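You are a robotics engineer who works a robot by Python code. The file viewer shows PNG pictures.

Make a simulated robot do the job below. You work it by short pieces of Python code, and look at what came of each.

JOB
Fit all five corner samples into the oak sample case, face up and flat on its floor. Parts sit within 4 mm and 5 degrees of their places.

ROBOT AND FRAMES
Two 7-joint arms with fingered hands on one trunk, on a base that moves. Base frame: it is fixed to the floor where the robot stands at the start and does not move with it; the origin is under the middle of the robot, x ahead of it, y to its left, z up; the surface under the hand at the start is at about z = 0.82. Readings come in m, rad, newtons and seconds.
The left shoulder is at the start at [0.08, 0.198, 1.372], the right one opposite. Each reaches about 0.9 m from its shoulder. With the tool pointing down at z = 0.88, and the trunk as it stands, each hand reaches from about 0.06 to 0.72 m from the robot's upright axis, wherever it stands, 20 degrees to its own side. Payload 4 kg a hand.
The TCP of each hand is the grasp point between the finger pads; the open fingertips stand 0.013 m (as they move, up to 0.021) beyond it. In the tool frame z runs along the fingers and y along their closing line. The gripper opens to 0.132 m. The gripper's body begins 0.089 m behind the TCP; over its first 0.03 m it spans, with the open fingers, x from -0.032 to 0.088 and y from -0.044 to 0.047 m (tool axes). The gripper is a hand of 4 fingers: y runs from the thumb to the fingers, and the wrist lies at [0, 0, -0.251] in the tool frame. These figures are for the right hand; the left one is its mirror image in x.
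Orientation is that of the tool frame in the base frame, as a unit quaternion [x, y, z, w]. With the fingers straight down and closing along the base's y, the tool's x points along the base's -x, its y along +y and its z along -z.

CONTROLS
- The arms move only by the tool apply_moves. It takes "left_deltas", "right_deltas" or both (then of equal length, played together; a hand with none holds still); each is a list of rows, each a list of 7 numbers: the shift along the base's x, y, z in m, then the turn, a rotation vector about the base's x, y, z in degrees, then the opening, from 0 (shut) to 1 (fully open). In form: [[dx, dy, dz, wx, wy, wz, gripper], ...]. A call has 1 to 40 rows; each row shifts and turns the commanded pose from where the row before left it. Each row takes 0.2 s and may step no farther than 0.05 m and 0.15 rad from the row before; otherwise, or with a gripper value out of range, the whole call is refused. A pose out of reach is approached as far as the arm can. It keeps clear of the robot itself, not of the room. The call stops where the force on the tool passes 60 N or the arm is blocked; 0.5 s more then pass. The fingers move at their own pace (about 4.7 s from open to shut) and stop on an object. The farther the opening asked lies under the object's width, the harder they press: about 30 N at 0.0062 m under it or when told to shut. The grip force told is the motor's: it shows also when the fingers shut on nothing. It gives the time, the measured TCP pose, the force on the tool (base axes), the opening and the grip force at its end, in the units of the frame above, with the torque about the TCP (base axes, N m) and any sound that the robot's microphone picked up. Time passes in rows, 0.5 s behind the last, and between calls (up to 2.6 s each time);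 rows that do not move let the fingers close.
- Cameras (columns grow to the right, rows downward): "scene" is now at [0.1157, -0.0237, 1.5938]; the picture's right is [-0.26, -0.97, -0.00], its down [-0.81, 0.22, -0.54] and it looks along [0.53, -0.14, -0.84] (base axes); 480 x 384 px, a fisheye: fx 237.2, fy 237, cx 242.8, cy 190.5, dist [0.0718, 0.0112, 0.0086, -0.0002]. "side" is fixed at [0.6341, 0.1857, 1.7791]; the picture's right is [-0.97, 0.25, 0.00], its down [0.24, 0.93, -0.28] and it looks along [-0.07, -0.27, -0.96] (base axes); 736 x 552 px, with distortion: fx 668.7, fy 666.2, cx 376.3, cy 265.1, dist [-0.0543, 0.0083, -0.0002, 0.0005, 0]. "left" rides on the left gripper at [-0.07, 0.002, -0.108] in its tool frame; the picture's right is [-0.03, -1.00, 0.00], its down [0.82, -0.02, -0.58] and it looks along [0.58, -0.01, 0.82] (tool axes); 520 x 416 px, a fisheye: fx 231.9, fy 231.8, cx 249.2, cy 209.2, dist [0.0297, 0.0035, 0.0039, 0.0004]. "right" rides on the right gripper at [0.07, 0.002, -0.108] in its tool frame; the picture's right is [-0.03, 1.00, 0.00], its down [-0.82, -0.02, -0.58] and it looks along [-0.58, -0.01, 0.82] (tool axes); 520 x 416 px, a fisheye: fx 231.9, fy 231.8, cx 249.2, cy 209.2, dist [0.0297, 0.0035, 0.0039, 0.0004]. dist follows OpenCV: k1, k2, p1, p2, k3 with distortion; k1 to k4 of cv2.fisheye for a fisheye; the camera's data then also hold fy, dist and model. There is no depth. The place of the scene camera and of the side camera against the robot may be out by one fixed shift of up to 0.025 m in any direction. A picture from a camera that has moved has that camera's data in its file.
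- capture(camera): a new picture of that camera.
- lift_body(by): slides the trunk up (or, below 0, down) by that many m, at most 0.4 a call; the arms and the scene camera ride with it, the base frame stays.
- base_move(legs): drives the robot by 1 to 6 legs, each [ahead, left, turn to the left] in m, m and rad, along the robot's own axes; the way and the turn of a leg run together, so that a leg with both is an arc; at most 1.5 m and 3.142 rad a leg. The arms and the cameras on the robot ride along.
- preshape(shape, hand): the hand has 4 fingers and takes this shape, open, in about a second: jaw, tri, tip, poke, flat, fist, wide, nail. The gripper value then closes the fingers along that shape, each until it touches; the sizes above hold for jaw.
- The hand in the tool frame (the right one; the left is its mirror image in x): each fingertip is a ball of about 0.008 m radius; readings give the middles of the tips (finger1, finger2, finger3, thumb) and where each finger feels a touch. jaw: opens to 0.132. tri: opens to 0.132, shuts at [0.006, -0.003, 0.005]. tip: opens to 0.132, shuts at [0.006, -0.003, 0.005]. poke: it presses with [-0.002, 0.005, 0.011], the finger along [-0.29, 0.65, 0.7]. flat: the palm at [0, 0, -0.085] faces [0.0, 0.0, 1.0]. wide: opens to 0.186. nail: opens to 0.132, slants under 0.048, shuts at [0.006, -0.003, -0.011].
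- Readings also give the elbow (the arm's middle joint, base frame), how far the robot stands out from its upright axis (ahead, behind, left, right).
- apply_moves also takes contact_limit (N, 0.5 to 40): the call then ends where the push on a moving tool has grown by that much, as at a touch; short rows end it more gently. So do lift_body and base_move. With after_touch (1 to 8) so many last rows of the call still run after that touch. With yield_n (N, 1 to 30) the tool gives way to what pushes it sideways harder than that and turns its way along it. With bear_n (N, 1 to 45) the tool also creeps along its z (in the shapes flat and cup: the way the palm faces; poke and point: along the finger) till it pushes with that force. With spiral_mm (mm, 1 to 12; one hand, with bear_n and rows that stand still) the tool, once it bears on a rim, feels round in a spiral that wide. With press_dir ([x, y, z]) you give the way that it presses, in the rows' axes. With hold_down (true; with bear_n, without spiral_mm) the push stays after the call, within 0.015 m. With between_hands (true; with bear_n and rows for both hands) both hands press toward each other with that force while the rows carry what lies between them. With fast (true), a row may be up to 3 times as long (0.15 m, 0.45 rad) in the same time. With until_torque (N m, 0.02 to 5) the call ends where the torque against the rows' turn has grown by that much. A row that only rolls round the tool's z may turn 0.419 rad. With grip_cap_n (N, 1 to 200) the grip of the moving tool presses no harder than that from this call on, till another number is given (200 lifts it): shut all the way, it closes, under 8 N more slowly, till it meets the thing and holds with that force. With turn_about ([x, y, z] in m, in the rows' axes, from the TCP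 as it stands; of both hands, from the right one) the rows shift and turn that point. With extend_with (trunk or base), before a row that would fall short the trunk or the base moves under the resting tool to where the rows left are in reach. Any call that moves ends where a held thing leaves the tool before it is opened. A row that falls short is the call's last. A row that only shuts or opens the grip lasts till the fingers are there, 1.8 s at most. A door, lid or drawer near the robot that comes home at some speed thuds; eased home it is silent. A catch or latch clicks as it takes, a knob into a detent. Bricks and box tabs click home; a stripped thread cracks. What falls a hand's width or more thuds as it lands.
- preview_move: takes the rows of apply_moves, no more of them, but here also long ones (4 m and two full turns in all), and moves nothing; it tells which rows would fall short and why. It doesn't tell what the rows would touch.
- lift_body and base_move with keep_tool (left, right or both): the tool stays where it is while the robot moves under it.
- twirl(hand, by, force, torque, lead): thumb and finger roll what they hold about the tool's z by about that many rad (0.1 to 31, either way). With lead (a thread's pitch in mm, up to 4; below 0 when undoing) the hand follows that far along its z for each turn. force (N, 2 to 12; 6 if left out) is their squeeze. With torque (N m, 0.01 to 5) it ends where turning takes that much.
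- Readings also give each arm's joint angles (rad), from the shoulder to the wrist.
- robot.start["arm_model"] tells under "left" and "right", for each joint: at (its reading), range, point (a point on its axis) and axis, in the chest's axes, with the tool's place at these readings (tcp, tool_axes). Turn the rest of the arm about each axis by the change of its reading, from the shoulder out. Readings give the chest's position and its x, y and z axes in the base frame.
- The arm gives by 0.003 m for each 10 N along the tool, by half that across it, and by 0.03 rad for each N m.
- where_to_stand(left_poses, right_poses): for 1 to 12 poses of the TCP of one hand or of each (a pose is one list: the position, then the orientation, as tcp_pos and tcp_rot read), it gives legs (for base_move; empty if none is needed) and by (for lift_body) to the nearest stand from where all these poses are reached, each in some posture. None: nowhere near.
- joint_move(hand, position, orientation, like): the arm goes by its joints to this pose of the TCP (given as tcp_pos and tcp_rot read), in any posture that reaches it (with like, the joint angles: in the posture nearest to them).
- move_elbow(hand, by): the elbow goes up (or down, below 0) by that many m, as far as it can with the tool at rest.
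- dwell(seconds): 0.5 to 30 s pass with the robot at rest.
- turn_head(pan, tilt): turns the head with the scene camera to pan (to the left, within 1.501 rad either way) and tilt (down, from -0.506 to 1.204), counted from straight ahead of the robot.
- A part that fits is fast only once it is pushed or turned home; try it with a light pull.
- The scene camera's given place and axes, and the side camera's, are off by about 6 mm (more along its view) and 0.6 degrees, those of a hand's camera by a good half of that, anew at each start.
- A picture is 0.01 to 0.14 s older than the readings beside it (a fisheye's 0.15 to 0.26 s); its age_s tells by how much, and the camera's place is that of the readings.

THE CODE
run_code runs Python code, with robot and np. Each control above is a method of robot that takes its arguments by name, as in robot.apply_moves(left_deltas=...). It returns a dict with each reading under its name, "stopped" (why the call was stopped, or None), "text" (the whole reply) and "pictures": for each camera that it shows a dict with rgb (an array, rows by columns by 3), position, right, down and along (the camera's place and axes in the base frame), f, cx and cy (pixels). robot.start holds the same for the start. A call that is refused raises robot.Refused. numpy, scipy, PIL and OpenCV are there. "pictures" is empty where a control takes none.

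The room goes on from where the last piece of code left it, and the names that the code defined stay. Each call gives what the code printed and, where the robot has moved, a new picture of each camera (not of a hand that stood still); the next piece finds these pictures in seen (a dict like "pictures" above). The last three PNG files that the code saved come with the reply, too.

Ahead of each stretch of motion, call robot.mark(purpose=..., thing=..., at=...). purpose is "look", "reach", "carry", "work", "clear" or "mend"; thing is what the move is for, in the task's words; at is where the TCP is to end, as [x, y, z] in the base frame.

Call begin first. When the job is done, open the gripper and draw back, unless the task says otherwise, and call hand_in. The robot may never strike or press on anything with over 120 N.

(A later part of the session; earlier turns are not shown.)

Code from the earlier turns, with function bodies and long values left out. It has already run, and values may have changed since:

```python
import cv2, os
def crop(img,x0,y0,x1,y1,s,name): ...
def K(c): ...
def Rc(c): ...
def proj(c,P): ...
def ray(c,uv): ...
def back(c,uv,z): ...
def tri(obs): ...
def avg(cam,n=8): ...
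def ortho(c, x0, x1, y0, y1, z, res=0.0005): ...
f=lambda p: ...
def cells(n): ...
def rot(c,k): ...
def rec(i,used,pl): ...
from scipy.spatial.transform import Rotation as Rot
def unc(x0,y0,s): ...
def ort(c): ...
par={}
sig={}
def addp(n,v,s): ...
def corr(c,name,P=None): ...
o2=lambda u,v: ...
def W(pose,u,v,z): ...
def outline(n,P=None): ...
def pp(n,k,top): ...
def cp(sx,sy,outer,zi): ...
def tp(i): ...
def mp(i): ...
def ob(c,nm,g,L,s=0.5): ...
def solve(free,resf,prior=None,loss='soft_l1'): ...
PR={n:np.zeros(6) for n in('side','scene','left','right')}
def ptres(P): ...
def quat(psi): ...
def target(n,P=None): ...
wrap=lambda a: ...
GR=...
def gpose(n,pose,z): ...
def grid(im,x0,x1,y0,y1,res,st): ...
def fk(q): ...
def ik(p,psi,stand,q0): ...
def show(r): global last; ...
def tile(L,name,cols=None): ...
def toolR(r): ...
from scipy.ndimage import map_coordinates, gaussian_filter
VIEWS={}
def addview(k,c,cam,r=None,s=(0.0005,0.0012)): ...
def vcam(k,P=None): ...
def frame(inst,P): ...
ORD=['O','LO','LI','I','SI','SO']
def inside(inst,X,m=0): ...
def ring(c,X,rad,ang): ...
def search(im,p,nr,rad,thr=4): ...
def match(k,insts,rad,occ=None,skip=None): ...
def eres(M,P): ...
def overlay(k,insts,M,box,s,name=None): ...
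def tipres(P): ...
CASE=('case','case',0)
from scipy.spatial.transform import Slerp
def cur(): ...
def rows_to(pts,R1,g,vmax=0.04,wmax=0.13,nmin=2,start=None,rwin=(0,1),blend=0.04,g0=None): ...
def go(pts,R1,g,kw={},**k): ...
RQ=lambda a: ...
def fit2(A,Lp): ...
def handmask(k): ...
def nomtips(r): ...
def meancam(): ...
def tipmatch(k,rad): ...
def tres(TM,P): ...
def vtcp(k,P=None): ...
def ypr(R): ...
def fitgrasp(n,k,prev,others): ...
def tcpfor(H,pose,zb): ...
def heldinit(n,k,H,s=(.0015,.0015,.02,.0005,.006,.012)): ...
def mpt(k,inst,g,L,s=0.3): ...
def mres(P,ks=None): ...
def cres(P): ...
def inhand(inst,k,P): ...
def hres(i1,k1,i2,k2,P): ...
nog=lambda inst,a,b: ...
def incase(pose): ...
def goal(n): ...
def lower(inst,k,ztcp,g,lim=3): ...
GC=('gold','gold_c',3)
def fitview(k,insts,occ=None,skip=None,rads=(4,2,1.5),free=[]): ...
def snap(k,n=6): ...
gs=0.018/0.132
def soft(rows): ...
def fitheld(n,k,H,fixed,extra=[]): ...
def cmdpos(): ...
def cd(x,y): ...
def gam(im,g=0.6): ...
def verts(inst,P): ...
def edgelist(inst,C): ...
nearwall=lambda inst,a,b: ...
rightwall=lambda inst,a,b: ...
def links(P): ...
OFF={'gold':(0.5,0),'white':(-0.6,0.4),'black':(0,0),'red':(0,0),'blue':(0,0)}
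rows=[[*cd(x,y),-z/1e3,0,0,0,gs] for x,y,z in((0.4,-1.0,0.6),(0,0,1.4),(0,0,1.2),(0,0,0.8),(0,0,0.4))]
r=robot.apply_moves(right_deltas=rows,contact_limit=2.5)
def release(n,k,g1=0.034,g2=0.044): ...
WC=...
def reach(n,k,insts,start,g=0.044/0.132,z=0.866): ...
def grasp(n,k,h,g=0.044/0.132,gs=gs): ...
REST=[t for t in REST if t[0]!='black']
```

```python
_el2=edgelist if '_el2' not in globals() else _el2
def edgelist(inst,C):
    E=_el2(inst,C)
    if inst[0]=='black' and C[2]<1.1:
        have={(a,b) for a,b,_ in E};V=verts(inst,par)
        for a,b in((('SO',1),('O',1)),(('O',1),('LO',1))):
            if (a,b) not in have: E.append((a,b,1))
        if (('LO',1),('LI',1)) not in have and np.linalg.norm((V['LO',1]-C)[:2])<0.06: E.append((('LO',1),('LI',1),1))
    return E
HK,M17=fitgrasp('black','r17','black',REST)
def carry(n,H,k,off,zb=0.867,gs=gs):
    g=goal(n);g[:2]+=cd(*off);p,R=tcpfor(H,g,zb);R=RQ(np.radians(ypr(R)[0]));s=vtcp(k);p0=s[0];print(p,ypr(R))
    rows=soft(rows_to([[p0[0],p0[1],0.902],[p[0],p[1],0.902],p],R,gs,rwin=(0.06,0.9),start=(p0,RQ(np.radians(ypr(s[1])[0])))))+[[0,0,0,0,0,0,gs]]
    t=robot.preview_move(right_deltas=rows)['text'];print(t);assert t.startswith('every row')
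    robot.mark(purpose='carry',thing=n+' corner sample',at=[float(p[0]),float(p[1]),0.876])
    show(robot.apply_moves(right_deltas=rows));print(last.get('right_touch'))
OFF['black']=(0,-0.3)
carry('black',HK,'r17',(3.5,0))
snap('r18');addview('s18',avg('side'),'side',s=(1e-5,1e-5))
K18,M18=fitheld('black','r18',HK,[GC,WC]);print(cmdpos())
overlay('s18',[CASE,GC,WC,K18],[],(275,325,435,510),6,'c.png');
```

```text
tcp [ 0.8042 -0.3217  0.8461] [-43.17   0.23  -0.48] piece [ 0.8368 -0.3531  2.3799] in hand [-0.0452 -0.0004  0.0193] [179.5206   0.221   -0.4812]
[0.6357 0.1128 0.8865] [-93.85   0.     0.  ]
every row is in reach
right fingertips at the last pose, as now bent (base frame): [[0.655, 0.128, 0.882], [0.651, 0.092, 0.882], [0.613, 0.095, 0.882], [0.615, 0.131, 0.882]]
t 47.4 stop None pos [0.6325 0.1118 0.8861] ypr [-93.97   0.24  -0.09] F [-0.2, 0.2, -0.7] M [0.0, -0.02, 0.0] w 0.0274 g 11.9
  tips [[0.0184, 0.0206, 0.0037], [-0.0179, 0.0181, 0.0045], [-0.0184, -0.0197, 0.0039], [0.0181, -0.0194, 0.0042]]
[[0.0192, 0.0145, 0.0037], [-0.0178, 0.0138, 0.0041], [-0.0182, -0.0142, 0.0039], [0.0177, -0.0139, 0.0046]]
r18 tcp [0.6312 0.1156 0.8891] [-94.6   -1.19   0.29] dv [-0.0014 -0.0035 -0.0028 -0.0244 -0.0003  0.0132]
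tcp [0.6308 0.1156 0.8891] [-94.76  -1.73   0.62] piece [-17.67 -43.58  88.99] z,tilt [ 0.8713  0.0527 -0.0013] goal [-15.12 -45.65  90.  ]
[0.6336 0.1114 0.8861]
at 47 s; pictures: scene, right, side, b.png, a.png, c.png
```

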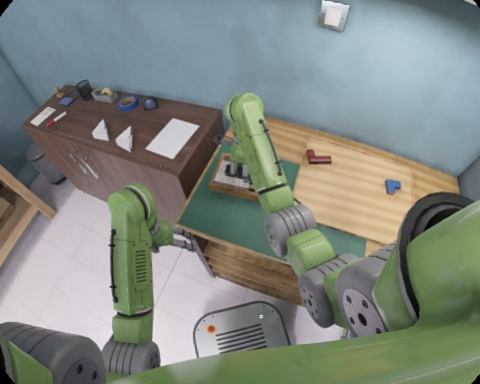

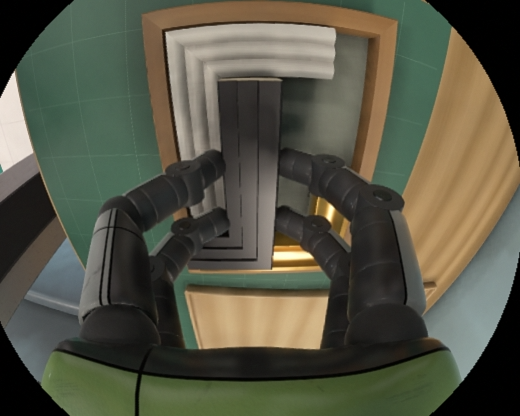

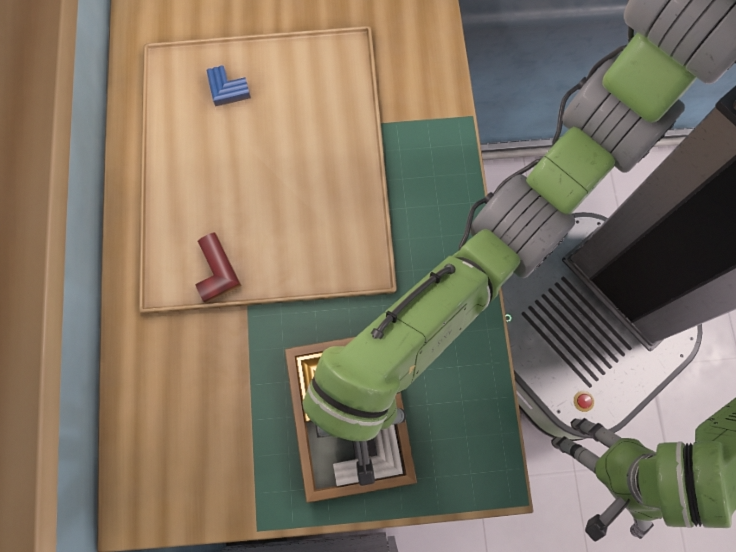

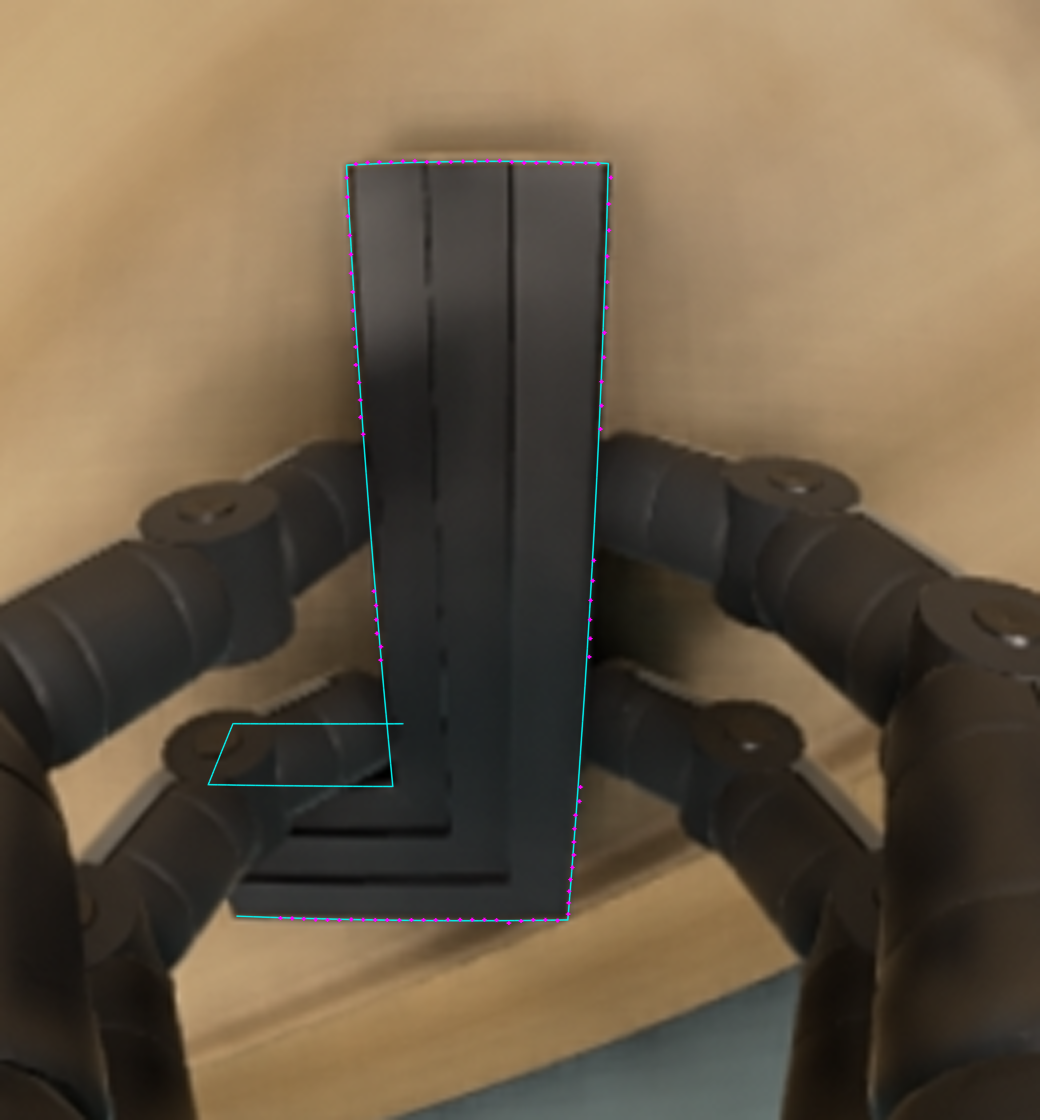

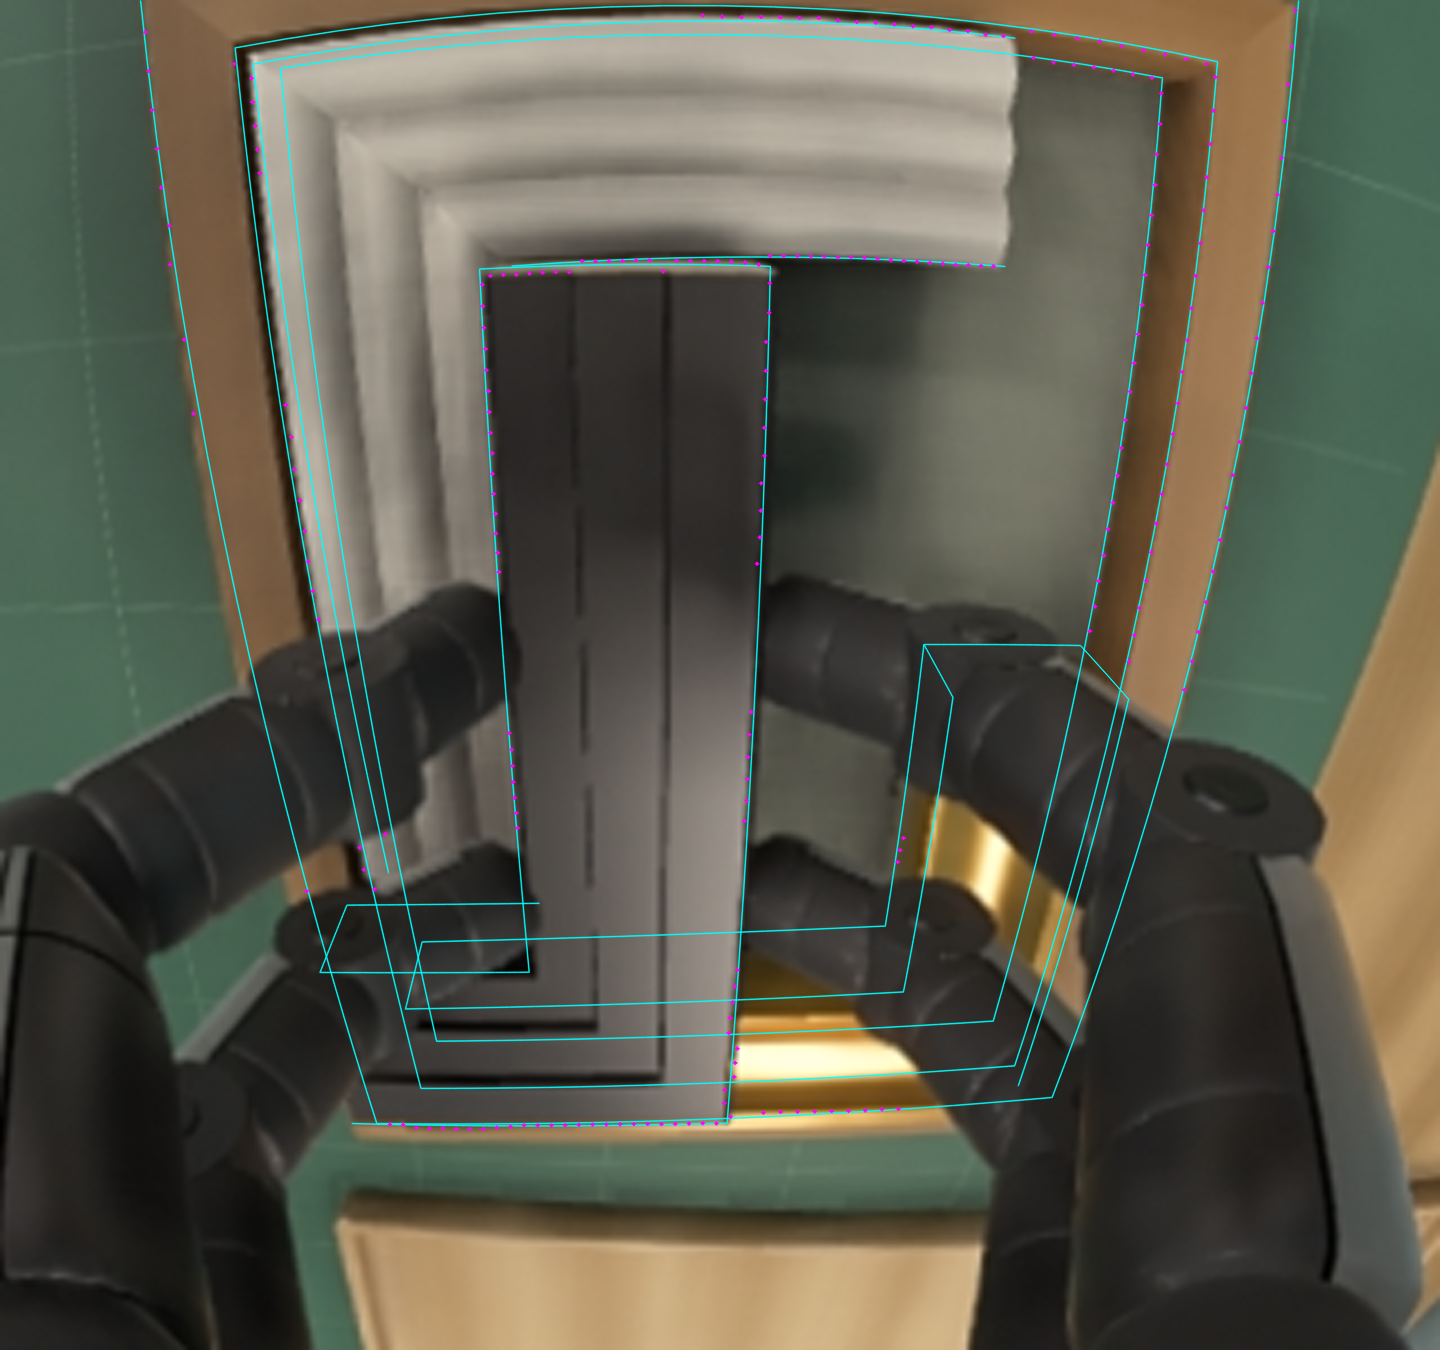

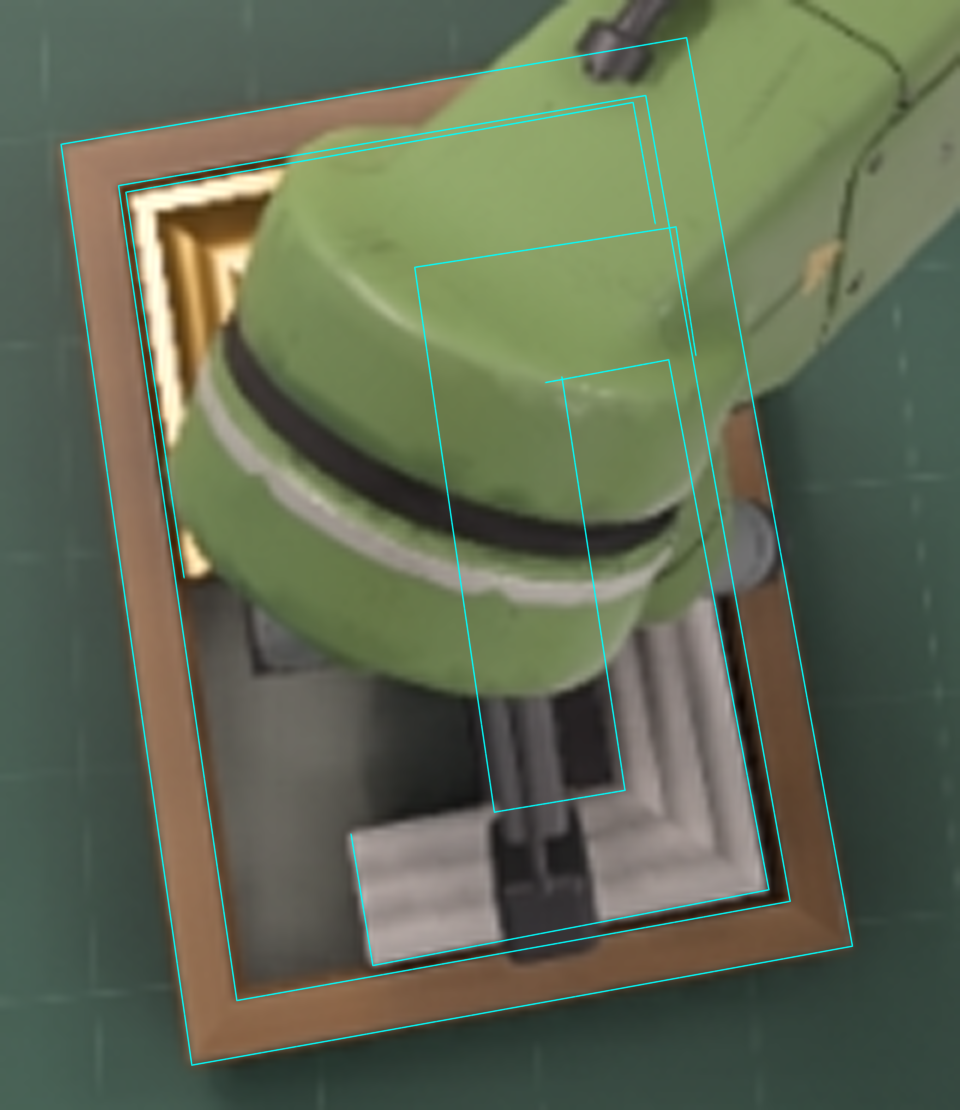

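```python
def samp(k,p): return np.stack([map_coordinates(VIEWS[k]['im'][...,i],[p[:,1],p[:,0]],order=1,mode='nearest') for i in range(3)],1)
def outer(k,rad,occ):
    out=[]
    for m in match(k,[CASE],rad,occ=occ,skip=lambda i,a,b:a[2]==0 or a[3]==0):
        q,nr=m[5],m[6];A=samp(k,q+2*nr);B=samp(k,q-2*nr);a=A[:,0]-A[:,1];b=B[:,0]-B[:,1]
        g=(np.minimum(a,b)<-4)&(np.maximum(a,b)>12)
        if g.sum()>=2: out.append(m[:4]+(m[4][g],q[g],nr[g],m[7]))
    return out
def fitheld(n,k,H,fixed,use,useI=lambda a,b:True,box=(120,0,420,300)):
    par['v_'+k][:]=0;I=heldinit(n,k,H)
    for rad in(4,3,2):
        Mo=outer(k,rad,[CASE,I]+fixed);solve(['v_'+k],lambda P:eres(Mo,P),PR);I=heldinit(n,k,H,s=(.003,.003,.03,.002,.03,.03))
    print('outer only',vtcp(k)[0],ypr(vtcp(k)[1]),incase(par[I[1]]))
    u,v,_=GR[n];c0=H[0]+H[1].apply([u,v,0.015])
    def hr(P):
        b=inhand(I,k,P);return np.r_[(b[2]-c0)/[.0005,.0005,.0002],(b[1]*H[1].inv()).as_rotvec()/[0.006,0.003,0.006]]
    for rad in(1.5,1.2):
        M=Mo+match(k,[CASE,I]+fixed,rad,skip=lambda i,a,b: (not useI(a,b)) if i==I else not use(i[0],a,b))
        sd,_=solve(['v_'+k,I[1]],lambda P:np.r_[eres(M,P),hr(P),mres(P,(k,))],PR)
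    print('tcp',vtcp(k)[0],ypr(vtcp(k)[1]),'piece',incase(par[I[1]]),sd[I[1]][:3],'z,tilt',par[I[1]][3:],'goal',incase(goal(n)))
    overlay(k,[CASE,I]+fixed,M,box,4.5,'a.png');return I,M
def useK(n,a,b):
    if n=='case': return a[2]==0 and a[0]==b[0]==1
    if n=='white': return a[0]=='I' and b[0]=='SI'
    if n=='gold': return a[1]==b[1]==0
    return False
K18,M18=fitheld('black','r18',HK,[GC,WC],useK)
```

```text
outer only [0.633  0.1139 0.887 ] [-93.89   0.2   -0.08] [-14.25 -44.71  89.95]
tcp [0.6327 0.1143 0.8869] [-93.97   0.05  -0.02] piece [-14.97 -44.68  89.84] [0.0003 0.0001 0.0022] z,tilt [0.8673 0.0095 0.0001] goal [-15.12 -45.65  90.  ]
at 47 s; pictures: a.png
```

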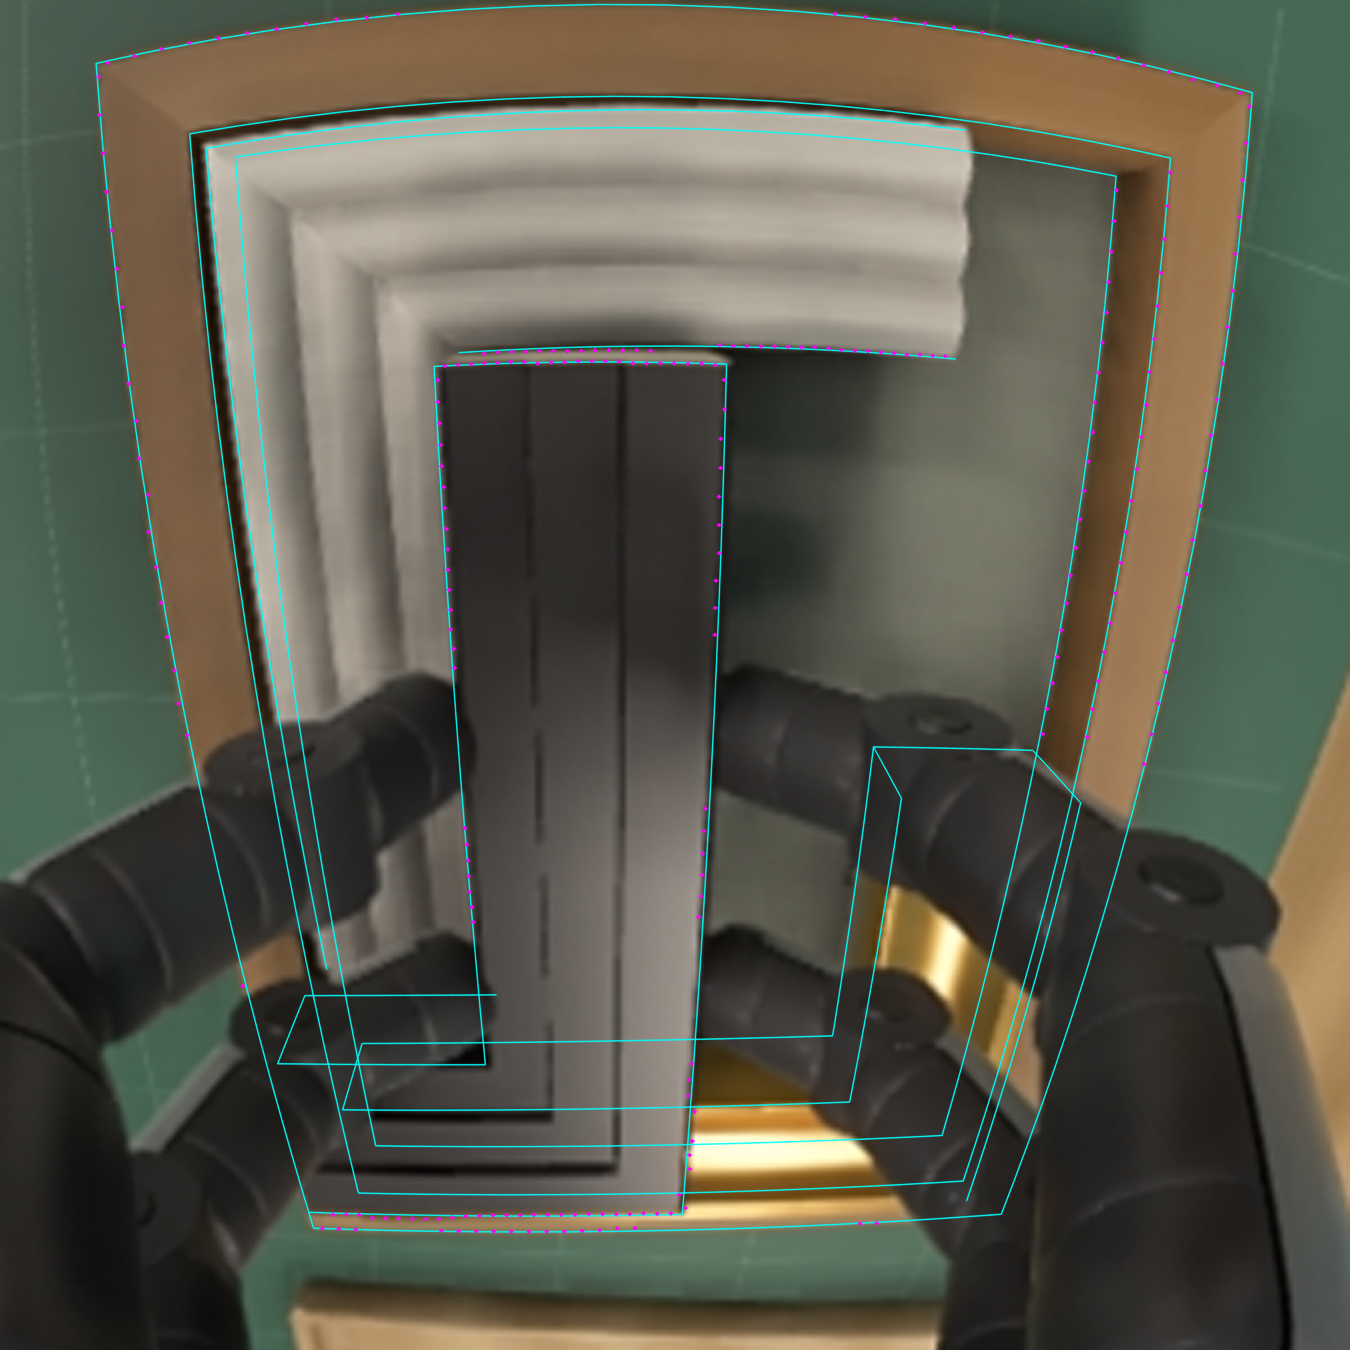

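```python
def poly(n,pose): o=outline(n);return np.array([W(pose,*o[k],0)[:2] for k in ORD])*1000
def gap(A,B):
    def dn(Q): return np.concatenate([np.linspace(a,b,30) for a,b in zip(Q,np.roll(Q,-1,0))])
    f=lambda Q,S_:min(-cv2.pointPolygonTest(Q.astype(np.float32),(float(x),float(y)),True) for x,y in dn(S_))
    return round(min(f(A,B),f(B,A)),2)
def fromcase(x,y,a): return np.r_[W(par['case'],x/1e3,y/1e3,0)[:2],par['case'][2]+np.radians(a)]
for y in(-45.2,-45.7,-46.2): print(y,[gap(poly('black',fromcase(-11.8,y,90.1)),poly(n,par[n+'_c'])) for n in('gold','white')])
rows=[[*cd(x,y),-z/1e3,0,0,w,gs] for x,y,z,w in((1.7,-0.6,0.5,.15),(1.1,-0.4,1.2,.05),(0,0,2,0),(0,0,2,0),(0,0,2,0),(0,0,1.5,0),(0,0,0.8,0))]
r=robot.apply_moves(right_deltas=rows,contact_limit=2.5);show(r)
snap('r19');K19,M19=fitheld('black','r19',HK,[GC,WC],useK,useI=lambda a,b:a[0]!='O');print(cmdpos())
```

```text
-45.2 [1.66, 0.69]
-45.7 [1.16, 1.19]
-46.2 [0.66, 1.69]
t 49.3 stop None pos [0.6366 0.1101 0.8771] ypr [-93.97   0.24  -0.09] F [0.5, 0.2, 0.6] M [0.06, 0.04, -0.03] w 0.0276 g 12.2
  tips [[0.0184, 0.0206, 0.0037], [-0.0179, 0.0181, 0.0045], [-0.0184, -0.0197, 0.0039], [0.0181, -0.0194, 0.0042]]
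outer only [0.6368 0.1123 0.8775] [-93.92   0.27   0.07] [-10.3  -46.03  89.93]
tcp [0.637  0.1124 0.8774] [-93.78   0.19  -0.04] piece [ -8.96 -46.03  90.65] [0.0003 0.0001 0.0027] z,tilt [ 0.858   0.0008 -0.0062] goal [-15.12 -45.65  90.  ]
[0.6364 0.1104 0.8761]
at 49 s; pictures: scene, right, side, a.png
```

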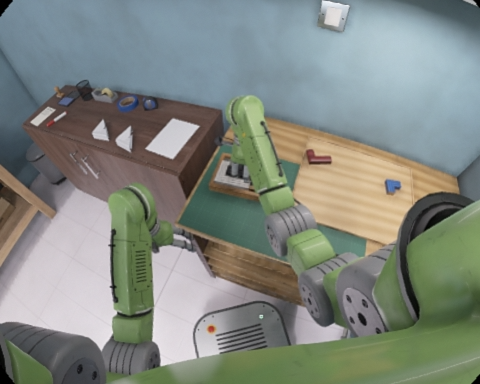

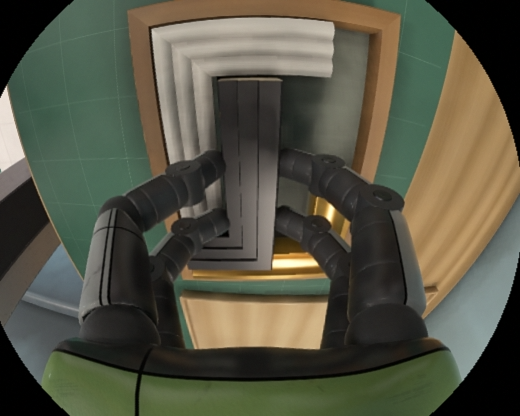

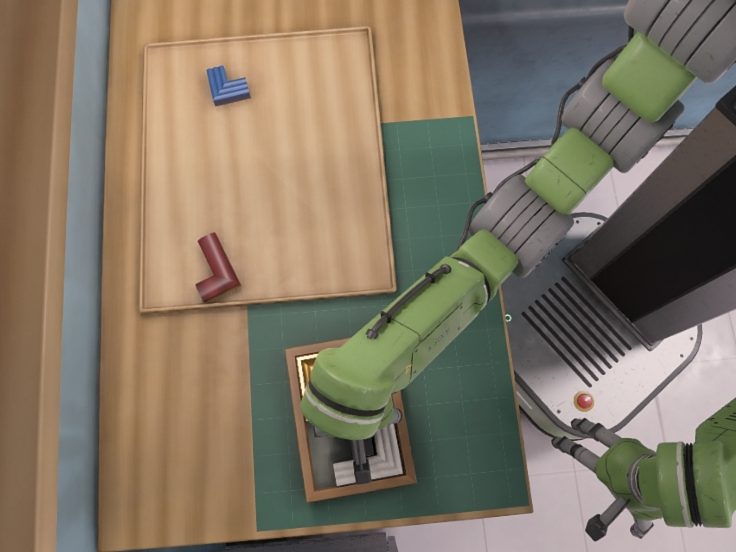

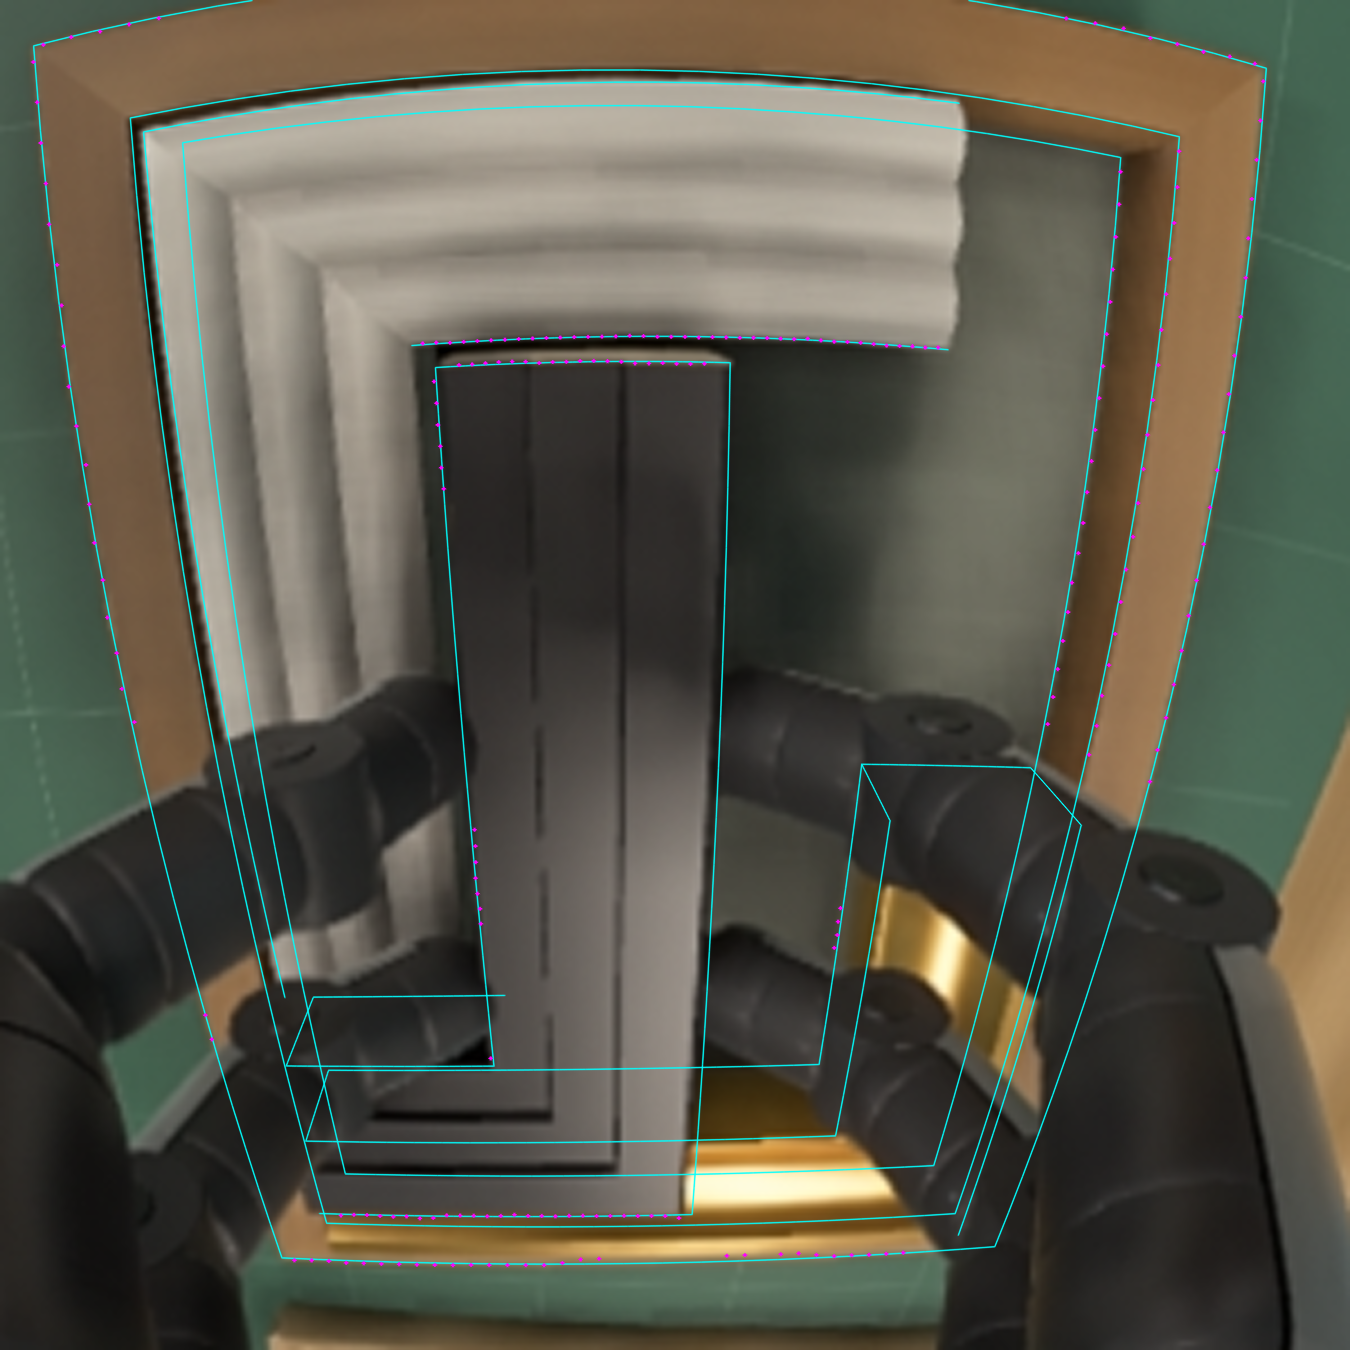

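```python
robot.mark(purpose='work',thing='black corner sample',at=[0.631,0.112,0.876])
rows=[[*cd(x,y),-z/1e3,0,0,0,gs] for x,y,z in((-1.2,0.3,0.8),(-1.8,0,0.3),(-1.6,0,0),(-1.2,0,0),(-0.7,0,0))]
r=robot.apply_moves(right_deltas=rows,contact_limit=3);show(r)
snap('r20');addview('s20',avg('side'),'side',s=(1e-5,1e-5))
def quick(n,k,H,fixed,free,use,box=(120,0,420,300)):
    I=heldinit(n,k,H)
    for rad in(4,3,2):
        Mo=outer(k,rad,[CASE,I]+fixed);solve(['v_'+k],lambda P:eres(Mo,P),PR);I=heldinit(n,k,H)
    M=Mo
    if free:
        for rad in(5,3,1.5):
            M=Mo+match(k,[CASE]+fixed,rad,occ=[CASE,I]+fixed,skip=lambda i,a,b:not use(i[0],a,b));solve(free,lambda P:eres(M,P))
    print('tcp',vtcp(k)[0],ypr(vtcp(k)[1]),'held',incase(par[I[1]]),par[I[1]][3:],[(f,incase(par[f])) for f in free])
    overlay(k,[CASE,I]+fixed,M,box,4.5,'a.png');return I
par['white_c']=fromcase(-45,75,-90)
K20=quick('black','r20',HK,[GC,WC],['white_c'],lambda n,a,b:n=='white')
overlay('s20',[CASE,GC,WC],[],(275,325,435,510),6,'c.png');
```

```text
t 50.5 stop stopped in row 4 (right hand): the force on the tool changed by as much as was asked; the commanded pose now lies on the row's line, as far along as the tool got pos [0.6332 0.1106 0.8769] ypr [-93.97   0.4   -0.26] F [-0.5, 0.0, 3.9] M [0.1, 0.09, -0.02] w 0.0255 g 11.6
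  tips [[0.0176, 0.0198, 0.0057], [-0.0179, 0.0181, 0.0045], [-0.0184, -0.0197, 0.0039], [0.0179, -0.0194, 0.0045]]
tcp [0.6345 0.1125 0.8772] [-93.97   0.39  -0.14] held [-12.78 -45.96  89.88] [ 0.8576 -0.003  -0.0059] [('white_c', array([-46.69,  75.76, -90.09]))]
at 50 s; pictures: scene, side, a.png, c.png
```

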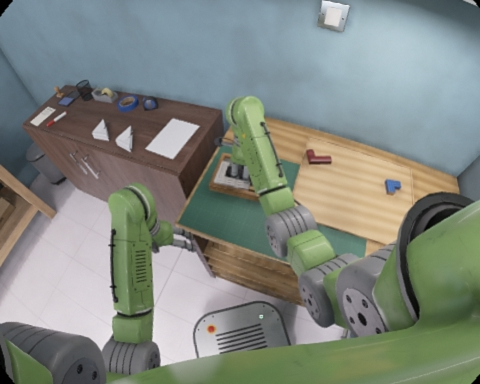

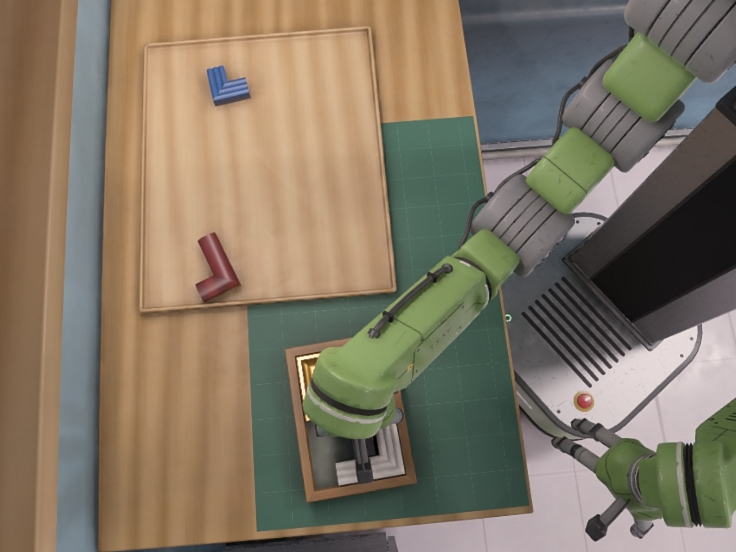

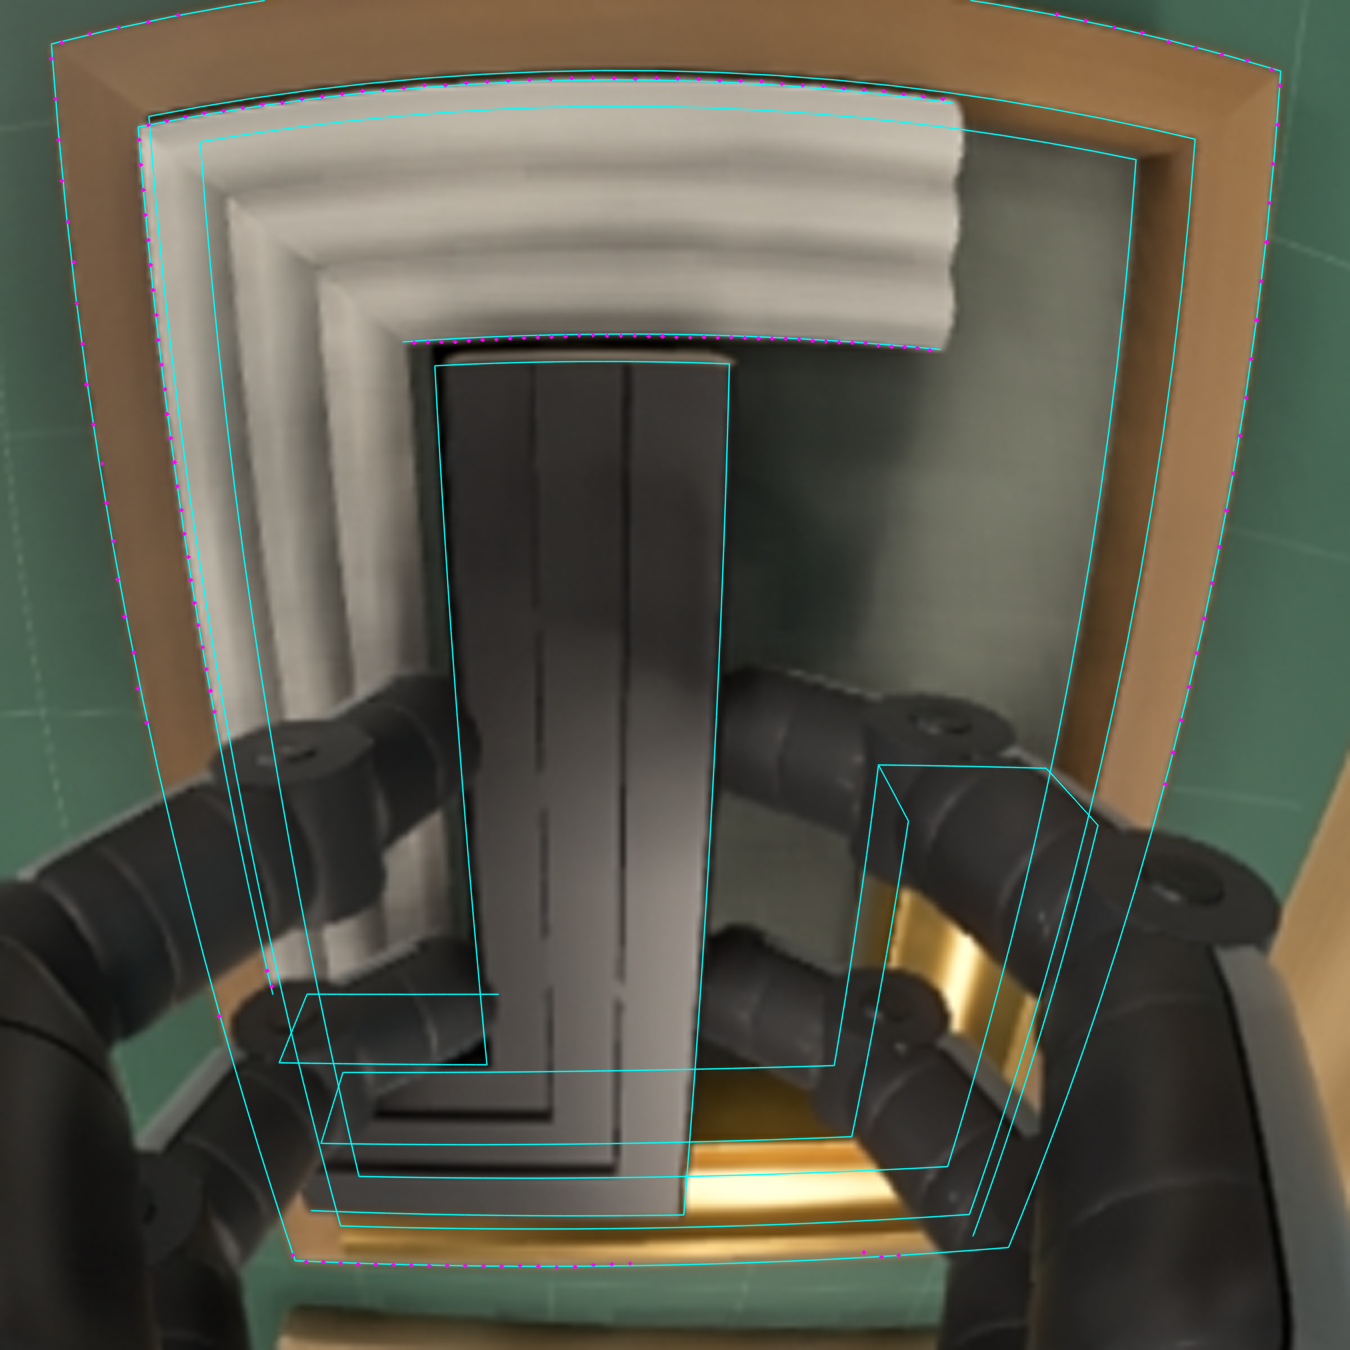

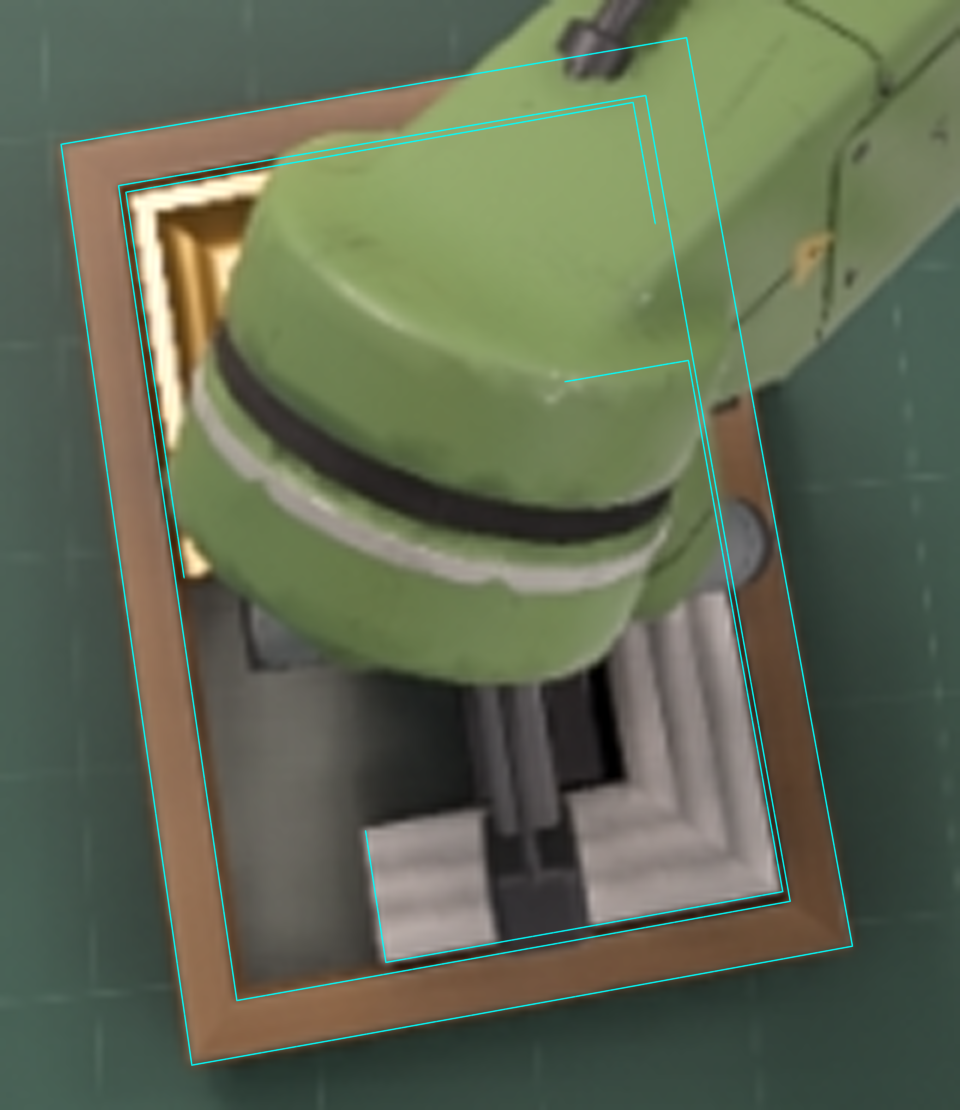

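```python
robot.mark(purpose='carry',thing='black corner sample',at=[0.631,0.112,0.878])
rows=[[*cd(x,y),-z/1e3,0,0,0,gs] for x,y,z in((-0.2,0,-1.3),(-1.4,0.4,0),(-1.2,0.3,0))]
r=robot.apply_moves(right_deltas=rows);show(r)
snap('r21');K21=quick('black','r21',HK,[GC,WC],['white_c'],lambda n,a,b:n=='white')
```

```text
t 51.2 stop None pos [0.6331 0.112  0.8775] ypr [-94.05   0.32  -0.01] F [2.1, -0.5, 2.8] M [0.03, -0.03, -0.03] w 0.0253 g 11.7
  tips [[0.0176, 0.0198, 0.0057], [-0.0182, 0.019, 0.0049], [-0.0184, -0.0197, 0.0039], [0.0179, -0.0194, 0.0045]]
tcp [0.634  0.113  0.8773] [-94.     0.29   0.04] held [-13.26 -45.58  89.85] [ 0.8578 -0.0011 -0.009 ] [('white_c', array([-46.73,  75.98, -90.11]))]
at 51 s; pictures: scene, side, a.png
```

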